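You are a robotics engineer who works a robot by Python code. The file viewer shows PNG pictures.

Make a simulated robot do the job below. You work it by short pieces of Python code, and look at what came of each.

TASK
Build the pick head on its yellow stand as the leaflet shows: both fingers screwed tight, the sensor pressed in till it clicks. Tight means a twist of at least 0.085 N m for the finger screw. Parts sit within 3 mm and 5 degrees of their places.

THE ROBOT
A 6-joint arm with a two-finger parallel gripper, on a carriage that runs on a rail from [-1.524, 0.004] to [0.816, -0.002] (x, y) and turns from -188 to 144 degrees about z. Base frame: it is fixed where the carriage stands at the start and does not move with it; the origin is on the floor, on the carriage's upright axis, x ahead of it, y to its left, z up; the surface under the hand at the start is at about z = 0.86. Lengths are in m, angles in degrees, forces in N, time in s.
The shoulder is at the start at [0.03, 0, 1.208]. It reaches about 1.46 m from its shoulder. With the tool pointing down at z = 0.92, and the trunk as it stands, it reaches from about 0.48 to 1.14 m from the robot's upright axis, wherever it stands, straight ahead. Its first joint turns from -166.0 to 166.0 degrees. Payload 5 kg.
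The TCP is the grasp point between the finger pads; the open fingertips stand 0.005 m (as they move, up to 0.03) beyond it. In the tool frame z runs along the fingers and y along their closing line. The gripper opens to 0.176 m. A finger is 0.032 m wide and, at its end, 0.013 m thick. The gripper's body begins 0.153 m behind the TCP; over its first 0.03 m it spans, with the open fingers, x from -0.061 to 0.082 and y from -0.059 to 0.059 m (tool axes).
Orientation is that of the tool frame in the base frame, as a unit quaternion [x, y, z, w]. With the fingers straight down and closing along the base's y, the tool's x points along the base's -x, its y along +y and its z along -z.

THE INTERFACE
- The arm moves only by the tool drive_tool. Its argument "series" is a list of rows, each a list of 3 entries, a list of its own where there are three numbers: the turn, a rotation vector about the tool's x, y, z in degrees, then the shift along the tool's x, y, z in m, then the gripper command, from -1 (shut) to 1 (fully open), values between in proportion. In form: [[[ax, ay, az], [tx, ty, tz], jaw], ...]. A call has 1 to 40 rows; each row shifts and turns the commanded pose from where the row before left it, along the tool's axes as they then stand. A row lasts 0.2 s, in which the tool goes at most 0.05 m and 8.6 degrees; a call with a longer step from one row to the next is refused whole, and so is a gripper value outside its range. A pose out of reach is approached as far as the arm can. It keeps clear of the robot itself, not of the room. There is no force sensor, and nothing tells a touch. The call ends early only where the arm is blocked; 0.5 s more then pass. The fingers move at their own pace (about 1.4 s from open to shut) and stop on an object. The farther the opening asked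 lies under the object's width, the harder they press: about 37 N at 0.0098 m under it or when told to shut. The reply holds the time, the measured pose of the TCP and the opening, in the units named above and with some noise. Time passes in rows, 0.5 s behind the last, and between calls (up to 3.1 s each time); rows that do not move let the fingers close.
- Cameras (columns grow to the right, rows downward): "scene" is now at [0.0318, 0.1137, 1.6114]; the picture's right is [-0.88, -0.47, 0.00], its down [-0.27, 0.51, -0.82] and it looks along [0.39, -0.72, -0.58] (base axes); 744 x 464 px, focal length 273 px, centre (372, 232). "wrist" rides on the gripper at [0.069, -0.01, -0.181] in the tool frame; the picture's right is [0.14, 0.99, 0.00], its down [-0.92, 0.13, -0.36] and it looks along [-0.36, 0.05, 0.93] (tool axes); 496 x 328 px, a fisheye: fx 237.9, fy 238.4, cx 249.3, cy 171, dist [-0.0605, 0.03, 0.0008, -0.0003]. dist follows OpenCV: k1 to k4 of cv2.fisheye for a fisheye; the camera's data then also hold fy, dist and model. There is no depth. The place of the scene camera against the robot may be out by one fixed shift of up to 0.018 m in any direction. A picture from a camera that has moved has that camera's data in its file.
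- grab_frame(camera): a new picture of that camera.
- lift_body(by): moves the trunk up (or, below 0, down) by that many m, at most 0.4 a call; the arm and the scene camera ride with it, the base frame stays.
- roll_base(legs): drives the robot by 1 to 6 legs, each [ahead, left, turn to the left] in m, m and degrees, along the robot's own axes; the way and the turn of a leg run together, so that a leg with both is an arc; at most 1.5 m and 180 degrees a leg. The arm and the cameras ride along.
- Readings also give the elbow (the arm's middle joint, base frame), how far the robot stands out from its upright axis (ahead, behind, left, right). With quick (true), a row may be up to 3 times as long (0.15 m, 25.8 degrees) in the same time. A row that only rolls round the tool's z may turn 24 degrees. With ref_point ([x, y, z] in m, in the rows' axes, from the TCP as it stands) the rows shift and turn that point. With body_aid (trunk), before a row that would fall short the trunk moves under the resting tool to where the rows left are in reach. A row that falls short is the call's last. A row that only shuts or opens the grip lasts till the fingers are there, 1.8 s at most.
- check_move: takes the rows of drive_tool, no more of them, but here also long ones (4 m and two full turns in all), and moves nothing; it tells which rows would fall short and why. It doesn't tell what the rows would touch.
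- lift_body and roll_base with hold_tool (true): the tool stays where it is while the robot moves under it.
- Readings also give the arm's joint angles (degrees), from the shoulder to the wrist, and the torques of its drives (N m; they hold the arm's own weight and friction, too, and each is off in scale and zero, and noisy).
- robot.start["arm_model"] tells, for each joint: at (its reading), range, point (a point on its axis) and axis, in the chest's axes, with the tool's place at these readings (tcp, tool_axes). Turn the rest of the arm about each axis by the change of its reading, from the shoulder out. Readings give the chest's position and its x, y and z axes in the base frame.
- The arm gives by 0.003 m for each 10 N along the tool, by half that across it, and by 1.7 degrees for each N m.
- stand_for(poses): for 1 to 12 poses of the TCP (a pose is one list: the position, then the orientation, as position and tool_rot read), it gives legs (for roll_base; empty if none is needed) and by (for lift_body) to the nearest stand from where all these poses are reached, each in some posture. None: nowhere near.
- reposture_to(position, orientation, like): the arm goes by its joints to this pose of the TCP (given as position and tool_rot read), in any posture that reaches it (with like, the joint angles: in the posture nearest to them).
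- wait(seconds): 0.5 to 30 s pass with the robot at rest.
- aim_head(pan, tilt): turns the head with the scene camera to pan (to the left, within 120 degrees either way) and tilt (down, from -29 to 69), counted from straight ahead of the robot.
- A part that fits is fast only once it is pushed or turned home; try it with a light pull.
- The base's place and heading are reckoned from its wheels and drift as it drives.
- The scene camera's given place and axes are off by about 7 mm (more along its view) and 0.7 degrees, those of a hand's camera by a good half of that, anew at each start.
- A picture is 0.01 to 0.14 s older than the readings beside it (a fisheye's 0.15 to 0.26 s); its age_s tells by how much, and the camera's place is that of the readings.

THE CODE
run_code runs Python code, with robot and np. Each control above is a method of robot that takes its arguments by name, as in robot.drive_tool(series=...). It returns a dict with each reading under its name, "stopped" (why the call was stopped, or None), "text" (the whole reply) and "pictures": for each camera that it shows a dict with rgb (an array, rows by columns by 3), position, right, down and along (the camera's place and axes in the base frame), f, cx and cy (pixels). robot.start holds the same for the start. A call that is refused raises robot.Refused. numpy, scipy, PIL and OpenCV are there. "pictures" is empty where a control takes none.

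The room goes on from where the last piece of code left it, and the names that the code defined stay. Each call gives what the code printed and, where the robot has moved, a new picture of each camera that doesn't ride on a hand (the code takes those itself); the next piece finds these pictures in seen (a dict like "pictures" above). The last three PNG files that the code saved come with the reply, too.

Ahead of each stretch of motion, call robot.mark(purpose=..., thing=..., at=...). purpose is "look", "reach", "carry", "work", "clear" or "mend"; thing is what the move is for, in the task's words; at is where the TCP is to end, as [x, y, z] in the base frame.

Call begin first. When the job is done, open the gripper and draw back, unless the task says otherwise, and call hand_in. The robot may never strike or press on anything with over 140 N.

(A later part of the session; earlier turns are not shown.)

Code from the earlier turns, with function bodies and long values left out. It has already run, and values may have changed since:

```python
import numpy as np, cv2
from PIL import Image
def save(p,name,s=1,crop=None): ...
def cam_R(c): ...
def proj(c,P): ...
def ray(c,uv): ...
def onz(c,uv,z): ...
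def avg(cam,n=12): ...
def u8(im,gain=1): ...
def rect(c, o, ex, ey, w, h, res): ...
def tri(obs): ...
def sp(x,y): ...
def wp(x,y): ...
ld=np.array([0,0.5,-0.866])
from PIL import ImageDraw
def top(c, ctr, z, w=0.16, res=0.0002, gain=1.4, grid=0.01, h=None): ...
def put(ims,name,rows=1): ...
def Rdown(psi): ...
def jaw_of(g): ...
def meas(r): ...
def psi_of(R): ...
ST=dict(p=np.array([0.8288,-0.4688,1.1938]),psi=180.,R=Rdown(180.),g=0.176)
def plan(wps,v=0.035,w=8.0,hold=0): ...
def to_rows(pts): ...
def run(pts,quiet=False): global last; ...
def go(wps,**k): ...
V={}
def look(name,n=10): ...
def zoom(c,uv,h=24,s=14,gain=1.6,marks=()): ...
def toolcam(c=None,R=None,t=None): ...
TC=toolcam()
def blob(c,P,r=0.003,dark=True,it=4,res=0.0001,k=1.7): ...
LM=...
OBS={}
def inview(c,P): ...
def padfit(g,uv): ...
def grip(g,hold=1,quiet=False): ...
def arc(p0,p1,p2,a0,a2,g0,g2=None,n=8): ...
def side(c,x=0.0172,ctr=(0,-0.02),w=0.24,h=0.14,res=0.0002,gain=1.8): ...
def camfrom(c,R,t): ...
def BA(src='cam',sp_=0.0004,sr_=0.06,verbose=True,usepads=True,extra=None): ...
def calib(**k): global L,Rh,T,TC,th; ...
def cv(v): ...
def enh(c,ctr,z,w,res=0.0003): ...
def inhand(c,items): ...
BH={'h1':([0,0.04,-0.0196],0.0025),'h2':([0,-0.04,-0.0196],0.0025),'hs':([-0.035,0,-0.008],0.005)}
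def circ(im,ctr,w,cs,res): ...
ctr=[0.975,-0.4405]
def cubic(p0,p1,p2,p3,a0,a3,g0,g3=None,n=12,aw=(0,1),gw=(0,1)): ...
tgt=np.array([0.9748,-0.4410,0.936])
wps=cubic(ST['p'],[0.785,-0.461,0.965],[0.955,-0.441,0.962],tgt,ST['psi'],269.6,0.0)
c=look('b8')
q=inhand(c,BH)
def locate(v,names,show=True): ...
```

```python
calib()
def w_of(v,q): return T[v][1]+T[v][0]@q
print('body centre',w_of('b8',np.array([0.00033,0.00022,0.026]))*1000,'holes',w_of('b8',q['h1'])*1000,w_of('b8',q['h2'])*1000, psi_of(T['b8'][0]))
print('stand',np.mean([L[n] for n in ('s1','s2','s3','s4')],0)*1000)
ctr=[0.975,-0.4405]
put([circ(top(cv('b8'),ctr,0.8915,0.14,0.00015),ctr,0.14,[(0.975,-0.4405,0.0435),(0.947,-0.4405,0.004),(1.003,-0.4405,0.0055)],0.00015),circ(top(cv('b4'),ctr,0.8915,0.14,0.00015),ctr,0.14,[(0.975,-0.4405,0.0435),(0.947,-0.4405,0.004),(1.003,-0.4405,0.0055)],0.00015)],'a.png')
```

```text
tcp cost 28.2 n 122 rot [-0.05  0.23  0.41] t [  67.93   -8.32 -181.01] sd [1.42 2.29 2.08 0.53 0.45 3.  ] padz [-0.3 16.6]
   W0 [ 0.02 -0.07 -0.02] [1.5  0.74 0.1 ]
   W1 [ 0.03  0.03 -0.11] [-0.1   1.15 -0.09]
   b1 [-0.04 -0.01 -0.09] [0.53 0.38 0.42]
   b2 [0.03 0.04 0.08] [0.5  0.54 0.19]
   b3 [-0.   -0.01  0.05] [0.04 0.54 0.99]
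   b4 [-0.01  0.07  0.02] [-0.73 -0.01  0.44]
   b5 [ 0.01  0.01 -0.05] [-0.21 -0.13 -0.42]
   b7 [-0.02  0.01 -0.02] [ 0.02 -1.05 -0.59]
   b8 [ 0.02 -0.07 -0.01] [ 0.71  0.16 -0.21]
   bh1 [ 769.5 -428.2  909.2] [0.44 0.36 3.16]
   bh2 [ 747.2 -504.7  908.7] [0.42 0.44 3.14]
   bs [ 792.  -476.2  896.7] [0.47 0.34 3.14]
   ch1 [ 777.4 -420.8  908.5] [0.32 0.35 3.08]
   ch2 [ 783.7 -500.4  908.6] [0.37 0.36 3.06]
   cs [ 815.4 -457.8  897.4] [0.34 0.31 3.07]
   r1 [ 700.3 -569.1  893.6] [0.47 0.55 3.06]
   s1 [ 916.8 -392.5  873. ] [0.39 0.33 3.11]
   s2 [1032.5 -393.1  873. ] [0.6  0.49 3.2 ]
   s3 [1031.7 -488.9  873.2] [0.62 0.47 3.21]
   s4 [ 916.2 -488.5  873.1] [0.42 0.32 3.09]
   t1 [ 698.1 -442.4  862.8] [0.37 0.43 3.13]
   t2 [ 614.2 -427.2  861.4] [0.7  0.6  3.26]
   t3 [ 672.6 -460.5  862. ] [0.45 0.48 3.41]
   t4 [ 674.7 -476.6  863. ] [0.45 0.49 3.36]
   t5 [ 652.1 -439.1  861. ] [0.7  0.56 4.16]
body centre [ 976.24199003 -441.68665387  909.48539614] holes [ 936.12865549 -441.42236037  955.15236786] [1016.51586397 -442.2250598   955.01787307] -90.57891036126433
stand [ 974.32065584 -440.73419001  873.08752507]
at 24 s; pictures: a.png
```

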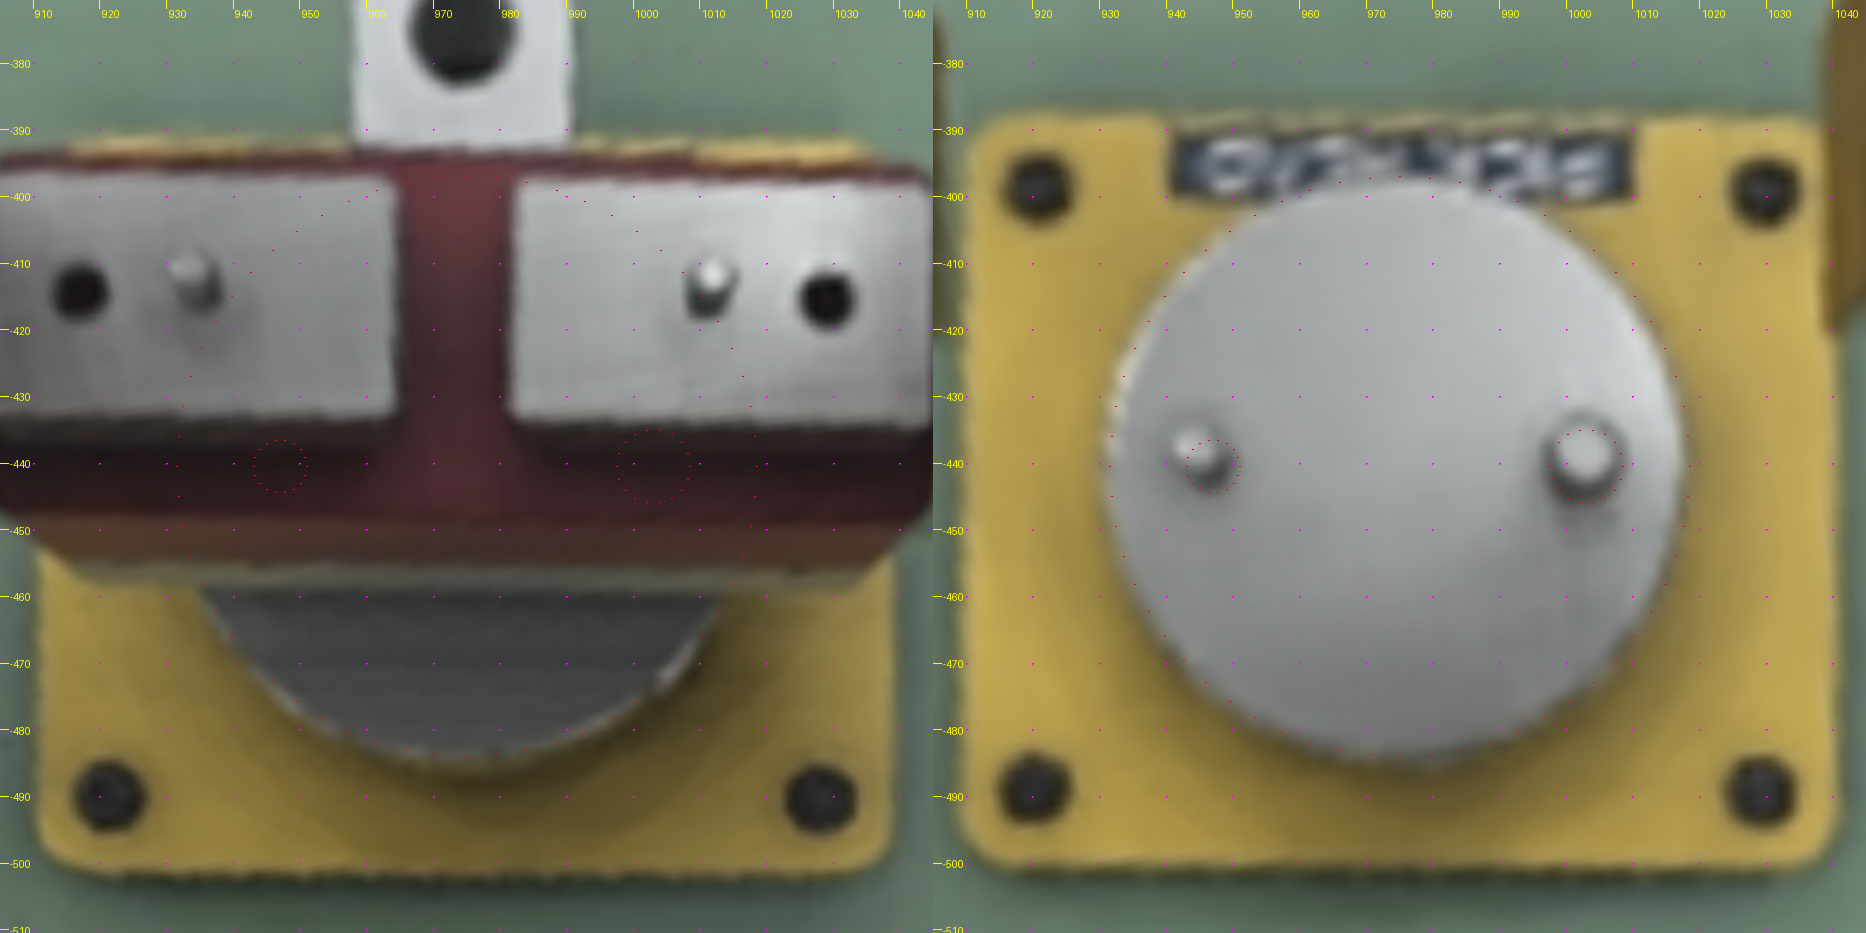

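```python
r=go([(ST['p']+[-0.0019,0.001,-0.004],ST['psi']+0.3,0.0)],v=0.01,hold=2)
def chk_body(v):
    c=look(v); q=inhand(c,BH); locate(v,['s3','s4','r1']); calib(verbose=False)
    ctr_=(q['h1']+q['h2'])/2; ctr_[2]=0.026
    a,b=w_of(v,q['h1']),w_of(v,q['h2'])
    s=np.mean([L[n] for n in ('s1','s2','s3','s4')],0)
    print('body-stand',((w_of(v,ctr_)-s)*1000).round(2),'heading',np.degrees(np.arctan2(*(b-a)[[1,0]])).round(2),'stand',(s*1000).round(1),np.degrees(np.arctan2(*(L['s2']+L['s3']-L['s1']-L['s4'])[[1,0]])).round(2), 'corr',(T[v][2]*1000).round(2))
chk_body('b9')
```

```text
t 24.9 pos [ 0.9749 -0.4391  0.9313] err mm [ 2.   0.9 -0.7] rot err [0.08 0.08 0.1 ] gap 0.1101 J [31.3, 48.7, 0.0, 92.4, 0.1, 39.1, -121.2] tq [-2.4, -65.21, 2.77, -16.06, 0.56, -0.85, -0.54] stopped None
   h1 [301.28 185.04] [  0.25  40.37 -19.6 ] 2.95
   h2 [195.33 172.14] [  0.39 -39.9  -19.6 ] 2.96
   hs [243.44 211.69] [-35.02   0.17  -8.  ] 6.13
   s3 [198.8  98.1] [0.37 1.24 0.  ] 5.87
   s4 [310.9 113.1] [0.1  1.03 0.  ] 5.81
   r1 [467.8  94.2] [-1.19  0.19  0.  ] 6.15
body-stand [ 0.15  0.34 31.56] heading -0.15 stand [ 974.4 -440.4  873.3] -0.19 corr [ 0.06 -0.59 -0.94 -0.12 -0.71 -0.45]
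at 25 s; pictures: scene
```

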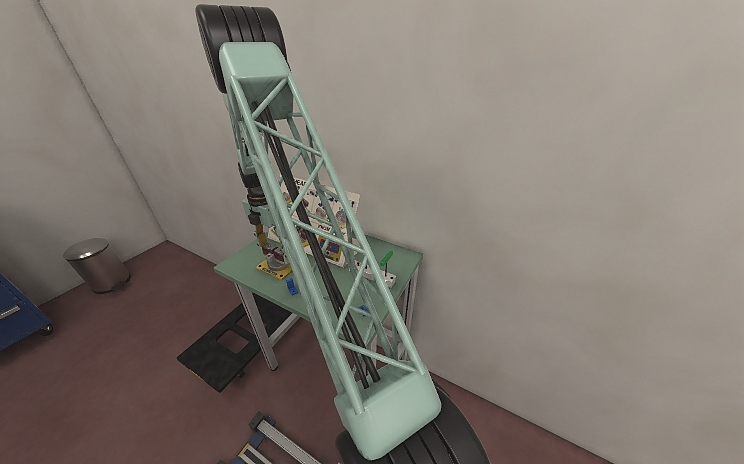

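```python
robot.mark(purpose='work',thing='press the red body home on the flange pins',at=[0.9745,-0.4405,0.918])
r=go([(ST['p']+[0,0,-0.0155],ST['psi'],0.0)],v=0.004,hold=2)
chk_body('b10'); save(u8(V['b10']['rgb'],1.4),'w.png',3)
```

```text
t 26.6 pos [ 0.9745 -0.4398  0.9175] err mm [1.6 0.2 1. ] rot err [ 0.08  0.08 -0.06] gap 0.1101 J [31.4, 49.5, 0.0, 92.8, 0.2, 37.7, -121.3] tq [-0.72, -62.05, 1.1, -14.2, -0.46, -0.73, -0.42] stopped None
   h1 [301.32 185.09] [  0.3   40.51 -19.6 ] 2.95
   h2 [195.34 172.19] [  0.34 -39.8  -19.6 ] 2.95
   hs [243.49 211.75] [-35.05   0.34  -8.  ] 6.12
   s3 [195.3  98.7] [ 0.24 -0.24  0.  ] 5.82
   s4 [313.7 114.5] [ 0.27 -0.08  0.  ] 5.85
   r1 [475.   94.9] [-1.2  -0.48  0.  ] 6.16
body-stand [-0.52  0.49 18.14] heading -0.18 stand [ 974.5 -440.5  873.1] -0.2 corr [ 0.36 -0.82  0.13 -0.19  0.1  -0.24]
at 27 s; pictures: scene, w.png
```

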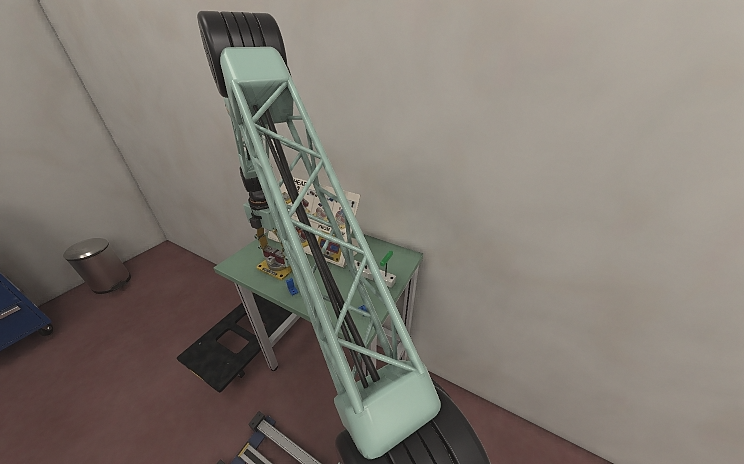

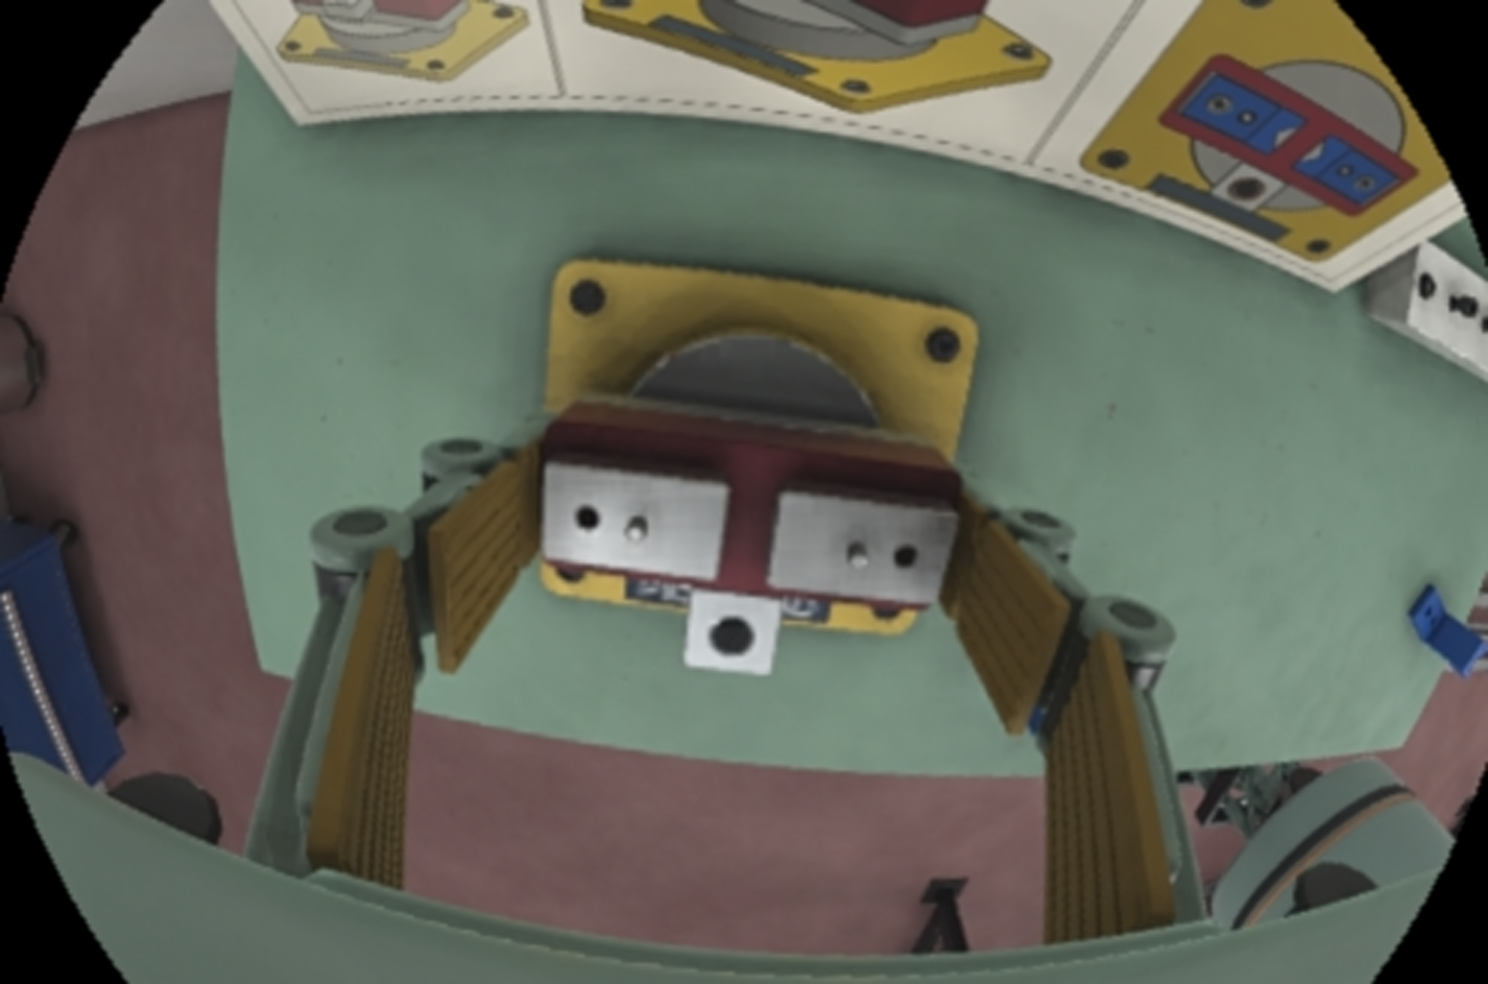

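```python
z0=ST['p'][2]
r=go([(ST['p']+[0,0,-0.005],ST['psi'],0.0)],v=0.003,hold=1)
chk_body('b11')
r=go([(np.r_[ST['p'][:2],z0+0.005],ST['psi'],0.0)],v=0.004,hold=2)
chk_body('b12')
```

```text
t 27.5 pos [ 0.9747 -0.4398  0.9174] err mm [1.8 0.2 5.9] rot err [ 0.16 -0.    0.02] gap 0.1101 J [31.4, 49.6, 0.0, 92.7, 0.2, 37.8, -121.3] tq [-0.56, -53.1, 3.46, -11.43, 0.42, -0.85, -0.56] stopped None
   h1 [301.27 185.18] [  0.21  40.53 -19.6 ] 2.93
   h2 [195.29 172.24] [  0.27 -39.78 -19.6 ] 2.95
   hs [243.44 211.77] [-35.08   0.35  -8.  ] 6.12
   s3 [195.6  98.7] [0.24 0.01 0.  ] 5.84
   s4 [313.9 114.6] [ 0.36 -0.01  0.  ] 5.86
   r1 [475.2  95.1] [ 0.08 -0.36  0.  ] 6.17
body-stand [-0.39  0.5  18.36] heading -0.16 stand [ 974.5 -440.5  873. ] -0.2 corr [ 0.05 -0.21 -0.54 -0.19  0.01 -0.01]
t 28.8 pos [ 0.9726 -0.4395  0.9221] err mm [-0.3  0.5  0.6] rot err [ 0.24  0.08 -0.06] gap 0.1101 J [31.4, 49.3, 0.0, 92.6, 0.2, 38.2, -121.4] tq [-0.66, -63.92, 2.21, -17.17, -0.32, -0.95, -0.26] stopped None
   h1 [301.31 185.15] [  0.23  40.57 -19.6 ] 2.95
   h2 [195.25 172.31] [  0.21 -39.79 -19.6 ] 2.97
   hs [243.45 211.78] [-35.1    0.37  -8.  ] 6.12
   s3 [195.9  98.3] [-1.31  0.2   0.  ] 5.92
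   s4 [312.8 113.9] [-2.09  0.37  0.  ] 5.86
   r1 [473.   94.5] [-3.4  -0.03  0.  ] 6.16
body-stand [-0.81  0.7  21.95] heading -0.12 stand [ 974.3 -440.5  873.3] -0.2 corr [ 0.24 -0.66  0.49  1.33 -0.16 -0.82]
at 29 s; pictures: scene
```

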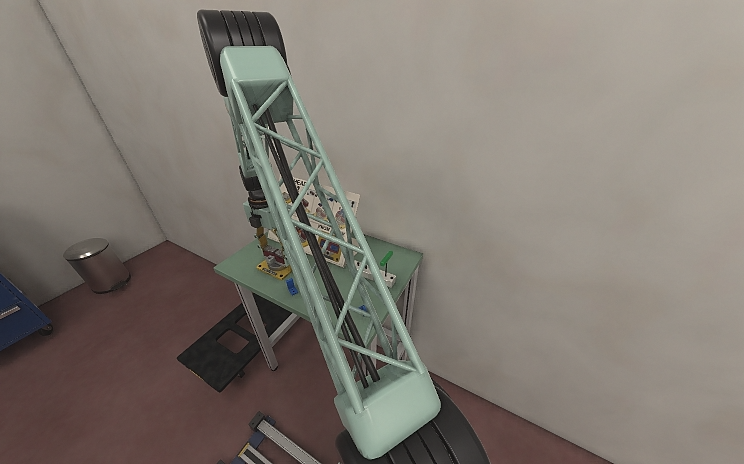

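```python
r=go([(np.r_[ST['p'][:2],z0-0.009],ST['psi'],0.0)],v=0.005,hold=1)
chk_body('b13')
put([top(cv(v),[0.835,-0.36],0.872,0.09,0.00018,gain=1.8) for v in ('W0','W1','b5')]+[top(cv(v),[0.555,-0.405],0.872,0.09,0.00018,gain=1.8) for v in ('W0','b4','b13')],'a.png',2)
put([zoom(V['b5'],(310,207),30,12,2),zoom(V['b7'],(322,235),30,12,2),zoom(V['b4'],(453,186),30,12,2),zoom(V['b8'],(466,203),30,12,2)],'b.png',2)
lo=np.array([0.90,-0.553,0.862])-ld*0.07
put([u8(rect(cv(v),lo,[-1,0,0],ld,0.34,0.15,0.00022),1.6) for v in ('b4','b13')],'l.png',2)
```

```text
t 30.1 pos [ 0.9743 -0.4395  0.9178] err mm [ 1.4  0.5 10.3] rot err [ 0.16 -0.   -0.06] gap 0.1101 J [31.4, 49.7, 0.0, 92.5, 0.2, 38.0, -121.3] tq [-1.79, -49.41, 3.99, -10.63, 0.53, -2.19, -0.41] stopped None
   h1 [301.32 185.4 ] [ 4.000e-02  4.064e+01 -1.960e+01] 2.94
   h2 [195.31 172.47] [  0.08 -39.73 -19.6 ] 2.96
   hs [243.44 211.9 ] [-35.22   0.39  -8.  ] 6.07
   s3 [195.7  98.9] [-0.21  0.34  0.  ] 5.87
   s4 [314.3 114.6] [-0.39  0.32  0.  ] 5.83
   r1 [475.3  95.1] [-0.94  0.17  0.  ] 6.22
body-stand [-0.21  0.7  18.14] heading -0.19 stand [ 974.3 -440.4  873.4] -0.2 corr [ 0.09 -0.34  0.07  0.2  -0.24 -0.23]
at 30 s; pictures: scene, a.png, b.png, l.png
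```

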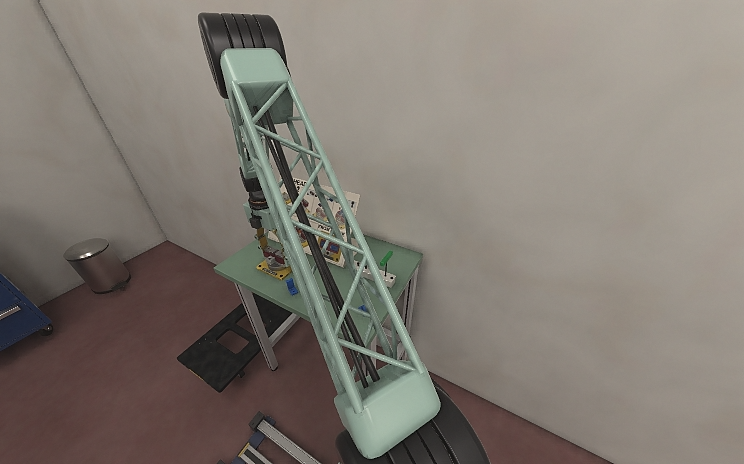

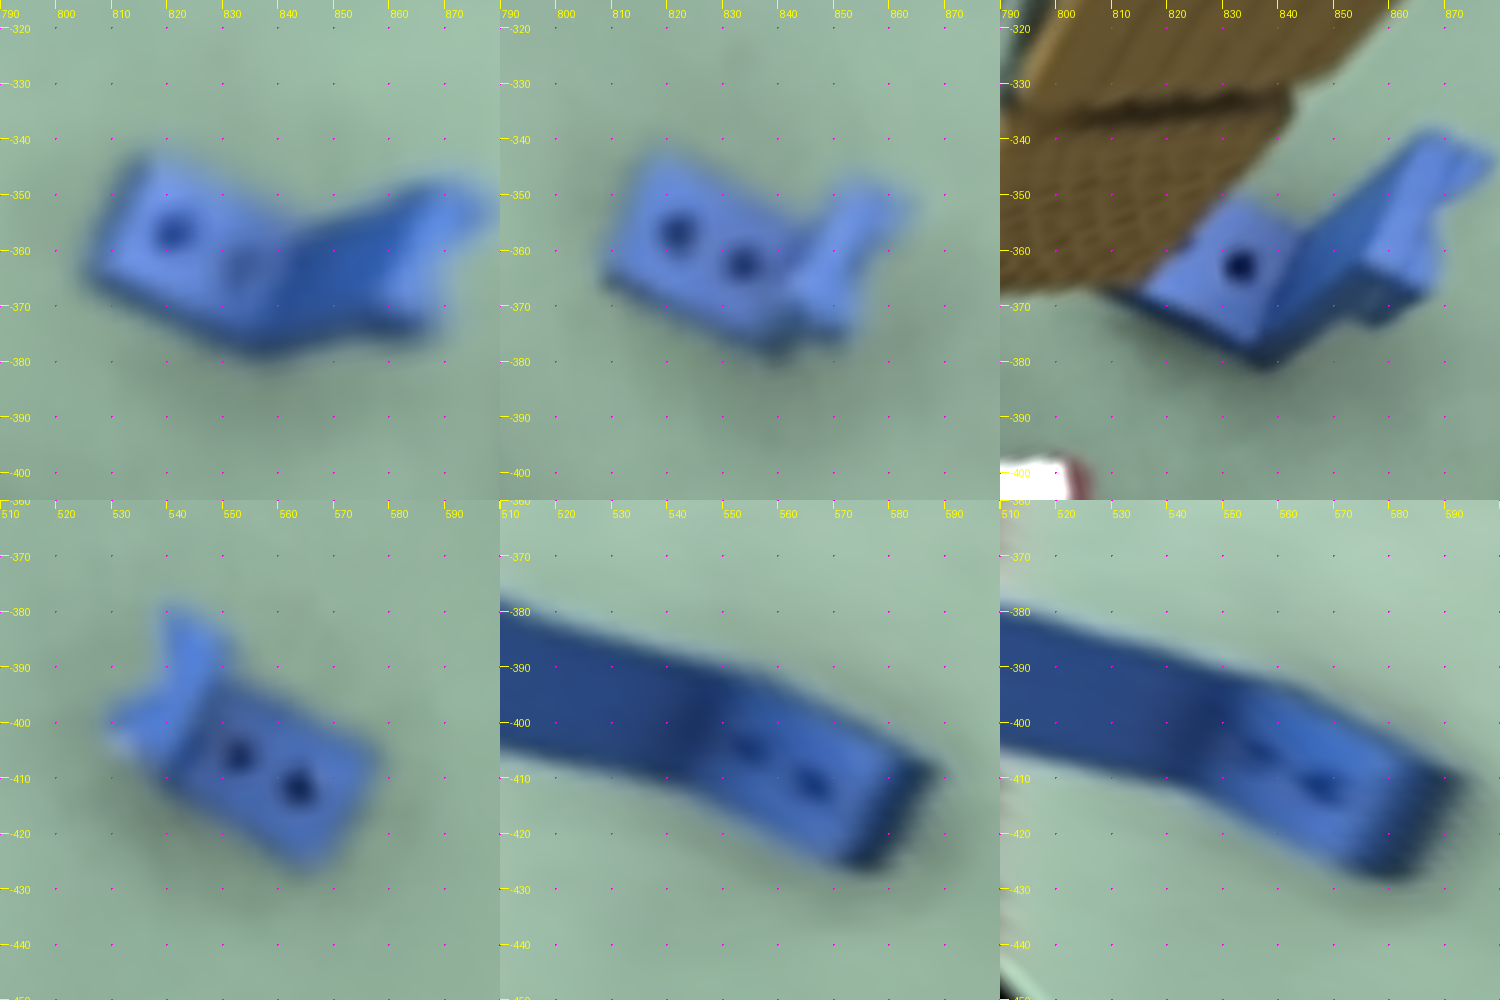

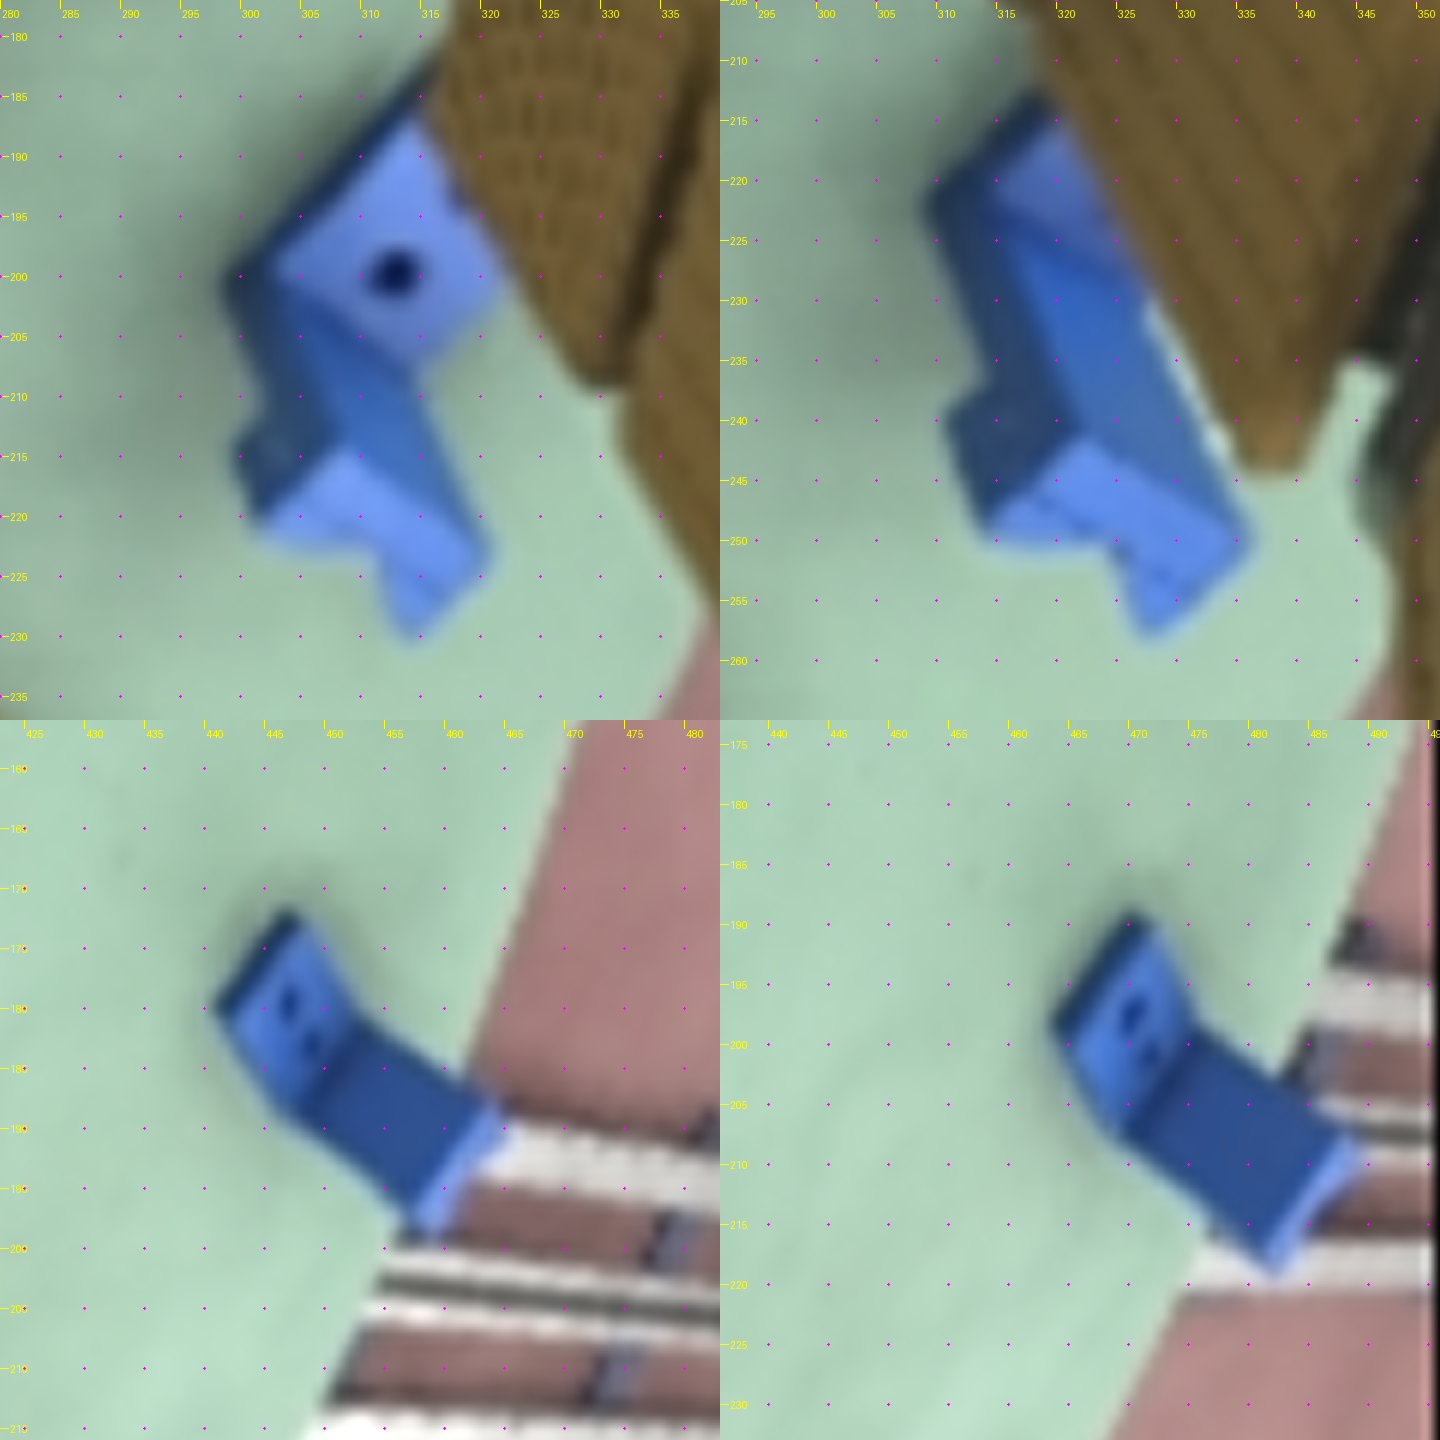

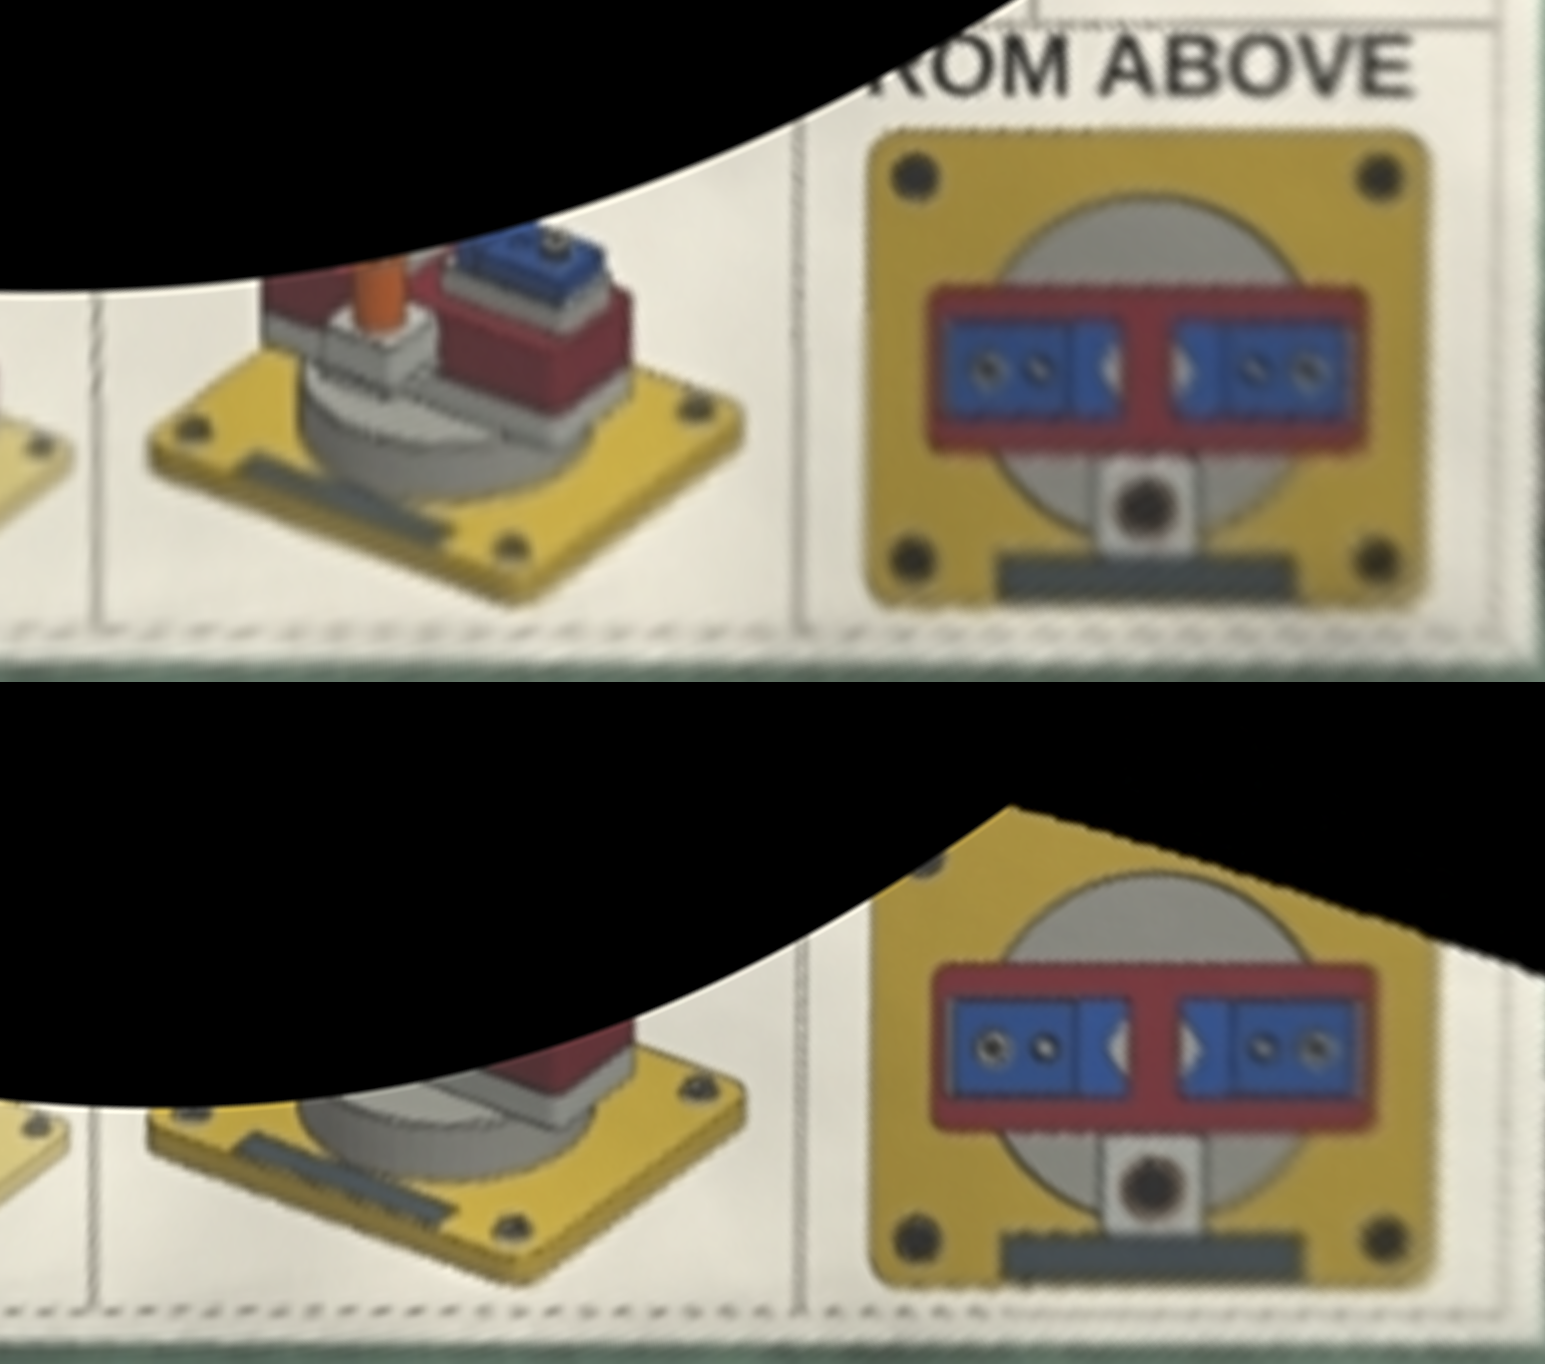

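```python
robot.mark(purpose='clear',thing='red body, seated on the flange',at=[0.973,-0.44,0.965])
p=np.r_[ST['p'][:2],0.9168]
pts=[((ST['p']+p)/2,ST['psi'],0.0),(p,ST['psi'],0.0),(p,ST['psi'],0.128),(p,ST['psi'],0.128)]
r=run(pts)
c=look('b14'); q=inhand(c,BH); locate('b14',['s3','s4','r1'])
for n,k in (('A','h1'),('B','h2'),('S','hs')):
    P=c['tp']+c['tR']@q[k]; LM['p'+n]=(P.tolist(),BH[k][1]); OBS['b14','p'+n]=proj(TC,q[k]); OBS['b13','p'+n]=proj(TC,inhand(V['b13'],{k:BH[k]})[k])
robot.mark(purpose='reach',thing='first blue finger',at=[0.8374,-0.3641,0.893])
p1=np.r_[ST['p'][:2],0.962]
wps=[(p1,ST['psi'],0.128,0.022)]+cubic(p1,p1+[0,0,0.035],[0.85,-0.37,1.0],[0.8374,-0.3641,0.945],ST['psi'],156,0.128,0.046,aw=(0.02,0.95),gw=(0.1,0.7))
r=go(wps,v=0.035,w=8.2,hold=2)
c=look('f1'); save(u8(c['rgb'],1.4),'w.png',3)
put([top(cv('f1'),[0.835,-0.36],0.870,0.07,0.0001,gain=1.8),zoom(c,(248,160),35,10)],'a.png')
```

```text
t 31.2 pos [ 0.9734 -0.4401  0.917 ] err mm [ 0.5 -0.1  0.2] rot err [ 0.16 -0.   -0.06] gap 0.1275 J [31.5, 49.6, 0.0, 92.7, 0.2, 37.8, -121.4] tq [-1.35, -60.95, 2.41, -13.59, 0.43, -1.01, -0.55] stopped None
   h1 [300.62 186.36] [ -0.79  40.28 -19.6 ] 2.95
   h2 [193.96 173.49] [ -0.86 -40.72 -19.6 ] 2.98
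   hs [242.56 212.96] [-36.36  -0.2   -8.  ] 6.12
   s3 [194.7  99.5] [-0.25  0.26  0.  ] 5.89
   s4 [313.8 115.2] [-0.61  0.25  0.  ] 5.9
   r1 [475.5  95.3] [-1.25 -0.1   0.  ] 6.16
   h1 [301.32 185.4 ] [  0.06  40.65 -19.6 ] 2.94
   h2 [195.31 172.47] [  0.09 -39.72 -19.6 ] 2.96
   hs [243.44 211.9 ] [-35.21   0.41  -8.  ] 6.07
t 35.5 pos [ 0.8392 -0.3643  0.9462] err mm [ 1.8 -0.2  1.2] rot err [ 0.    0.   -0.01] gap 0.0459 J [31.8, 39.3, 0.0, 115.0, -0.2, 25.7, -7.6] tq [-1.32, -52.06, 1.14, -8.82, 0.16, -0.53, -0.56] stopped None
at 36 s; pictures: scene, w.png, a.png
```

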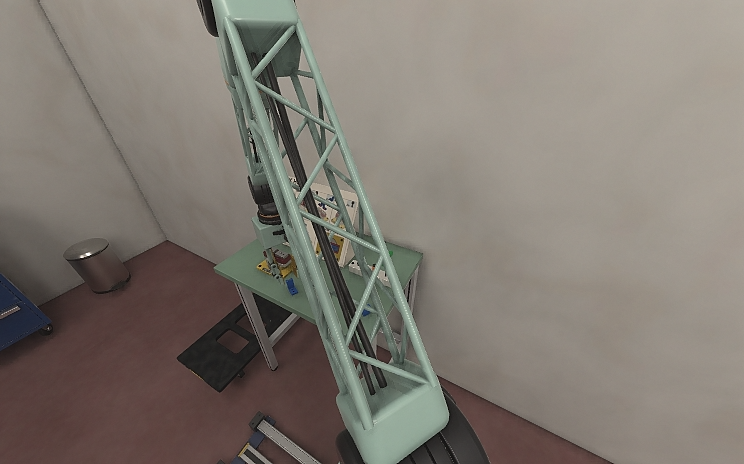

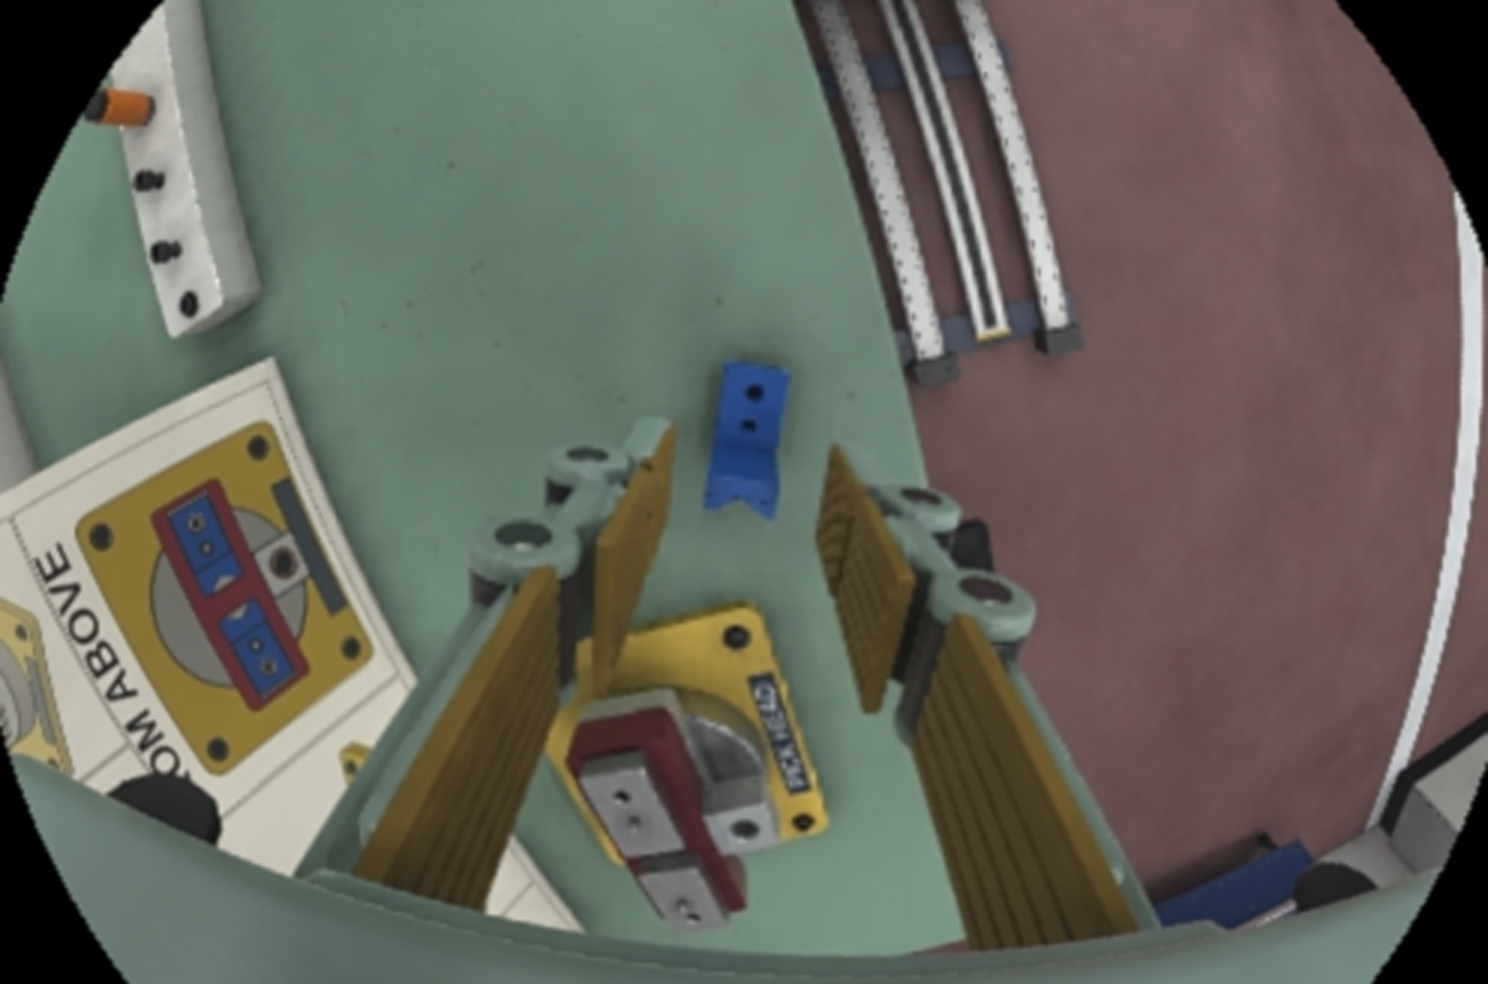

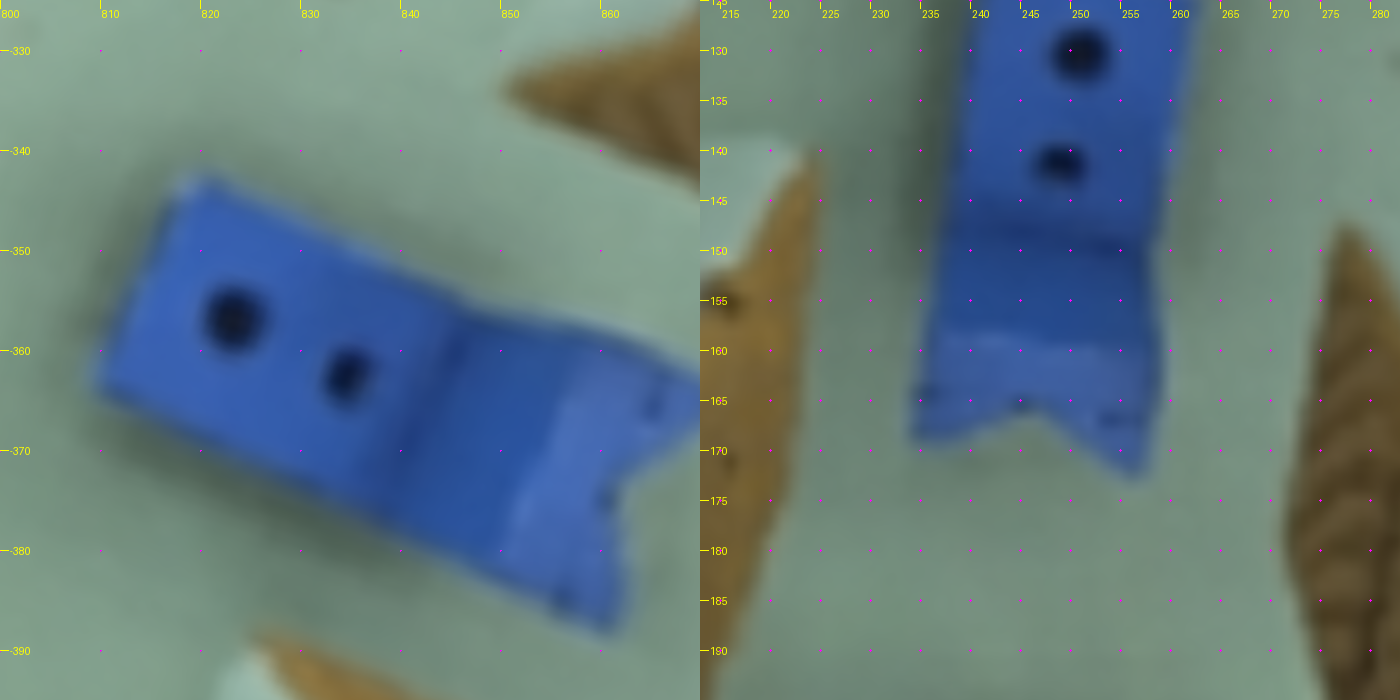

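```python
calib(verbose=False)
locate('f1',['s1','s2','r1','t1','t3','pA','pS'])
LM['f1s']=([0.8233,-0.357,0.870],0.003); LM['f1p']=([0.8345,-0.3626,0.870],0.0025)
for v,ns in (('f1',['f1s','f1p']),('W1',['f1s','f1p']),('b5',['f1p']),('W0',['f1s'])):
    for n in ns:
        uv,Q,rad=blob(cv(v),LM[n][0],LM[n][1],it=6); OBS[v,n]=uv; print(v,n,(Q*1000).round(1),rad)
calib()
put([side(V['f1'],x=0.016,ctr=(0,0.0),w=0.12,h=0.1,res=0.00012),zoom(V['f1'],(248,160),35,12)[:833]],'a.png')
```

```text
s1 [245. 212.] [ 1.27 -0.37  0.  ] 5.76
   s2 [267.2 273.6] [ 1.15 -0.41  0.  ] 5.81
   r1 [ 62.5 101.1] [ 1.26 -0.39  0.  ] 5.88
   t1 [149.9  54.6] [ 1.18 -0.42  0.  ] 1.56
   t3 [132.   42.9] [ 0.86 -1.12  0.  ] 1.27
   pA [219.6 244.3] [1.69 4.4  0.  ] 2.73
   pS [247.3 266.5] [-5.08 -5.04  0.  ] 5.59
f1 f1s [ 823.4 -356.9  870. ] 0.0029722713377091066
f1 f1p [ 834.7 -362.6  870. ] 0.0023401274400014337
W1 f1s [ 822.3 -356.5  870. ] 0.003292970321071159
W1 f1p [ 834.1 -362.1  870. ] 0.0028566698036412656
b5 f1p [ 834.1 -362.1  870. ] 0.0027321090607053066
W0 f1s [ 822.4 -356.4  870. ] 0.0033295650187390594
tcp cost 181.6 n 181 rot [0.04 0.15 0.44] t [  68.36   -7.85 -180.98] sd [0.94 1.86 1.91 0.46 0.37 3.  ] padz [-0.1 16.8]
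   W0 [ 0.03 -0.07 -0.01] [ 1.58  1.2  -0.05]
   W1 [ 0.04  0.04 -0.09] [-0.25  1.59  0.03]
   b1 [-0.03 -0.04 -0.07] [0.67 0.5  0.66]
   b10 [ 0.02 -0.03  0.01] [-0.44  0.18 -0.06]
   b11 [-0.   -0.   -0.04] [-0.52  0.11  0.18]
   b12 [ 0.01 -0.04  0.03] [ 1.19 -0.11 -0.75]
   b13 [-0.   -0.01  0.  ] [ 0.14 -0.24 -0.32]
   b14 [-0.01 -0.01 -0.01] [ 0.3  -0.16 -0.57]
   b2 [0.04 0.02 0.1 ] [0.76 0.5  0.53]
   b3 [ 0.   -0.02  0.07] [0.3  0.51 1.33]
   b4 [-0.02  0.12  0.03] [-0.88  0.15  0.75]
   b5 [ 0.01 -0.01 -0.02] [-0.07 -0.   -0.19]
   b7 [-0.02  0.02  0.  ] [ 0.27 -0.98 -0.24]
   b8 [ 0.   -0.02 -0.  ] [0.63 0.44 0.19]
   b9 [-0.01 -0.   -0.06] [-0.29 -0.71 -0.19]
   f1 [ 0.01  0.01 -0.03] [-0.79  0.2   0.28]
   bh1 [ 769.5 -428.1  909.8] [0.41 0.34 3.13]
   bh2 [ 747.2 -504.5  909.3] [0.42 0.43 3.12]
   bs [ 792.  -476.   897.4] [0.45 0.32 3.12]
   ch1 [ 777.4 -420.7  908.9] [0.3  0.33 3.05]
   ch2 [ 783.7 -500.2  909. ] [0.35 0.35 3.04]
   cs [ 815.4 -457.6  897.9] [0.3  0.29 3.05]
   f1p [ 833.9 -362.3  870.7] [0.32 0.27 3.11]
   f1s [ 822.4 -356.6  870.6] [0.36 0.28 3.2 ]
   pA [ 926.9 -429.8  913.7] [0.25 0.27 3.04]
   pB [1014.  -440.8  938.4] [ 5.27 11.11 26.17]
   pS [ 973.6 -398.   914.3] [0.27 0.39 3.07]
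   r1 [ 700.4 -568.8  894.2] [0.47 0.52 3.03]
   s1 [ 916.8 -392.5  873.7] [0.26 0.21 3.06]
   s2 [1032.2 -393.2  874. ] [0.41 0.36 3.12]
   s3 [1031.4 -488.7  874.3] [0.41 0.35 3.13]
   s4 [ 916.2 -488.3  873.9] [0.29 0.25 3.05]
   t1 [ 698.3 -442.2  863.3] [0.37 0.42 3.06]
   t2 [ 614.5 -427.1  861.9] [0.64 0.59 3.18]
   t3 [ 672.9 -460.3  863.6] [0.42 0.47 3.08]
   t4 [ 674.9 -476.4  863.8] [0.44 0.48 3.29]
   t5 [ 652.3 -439.   861.5] [0.68 0.55 4.08]
at 36 s; pictures: a.png
```

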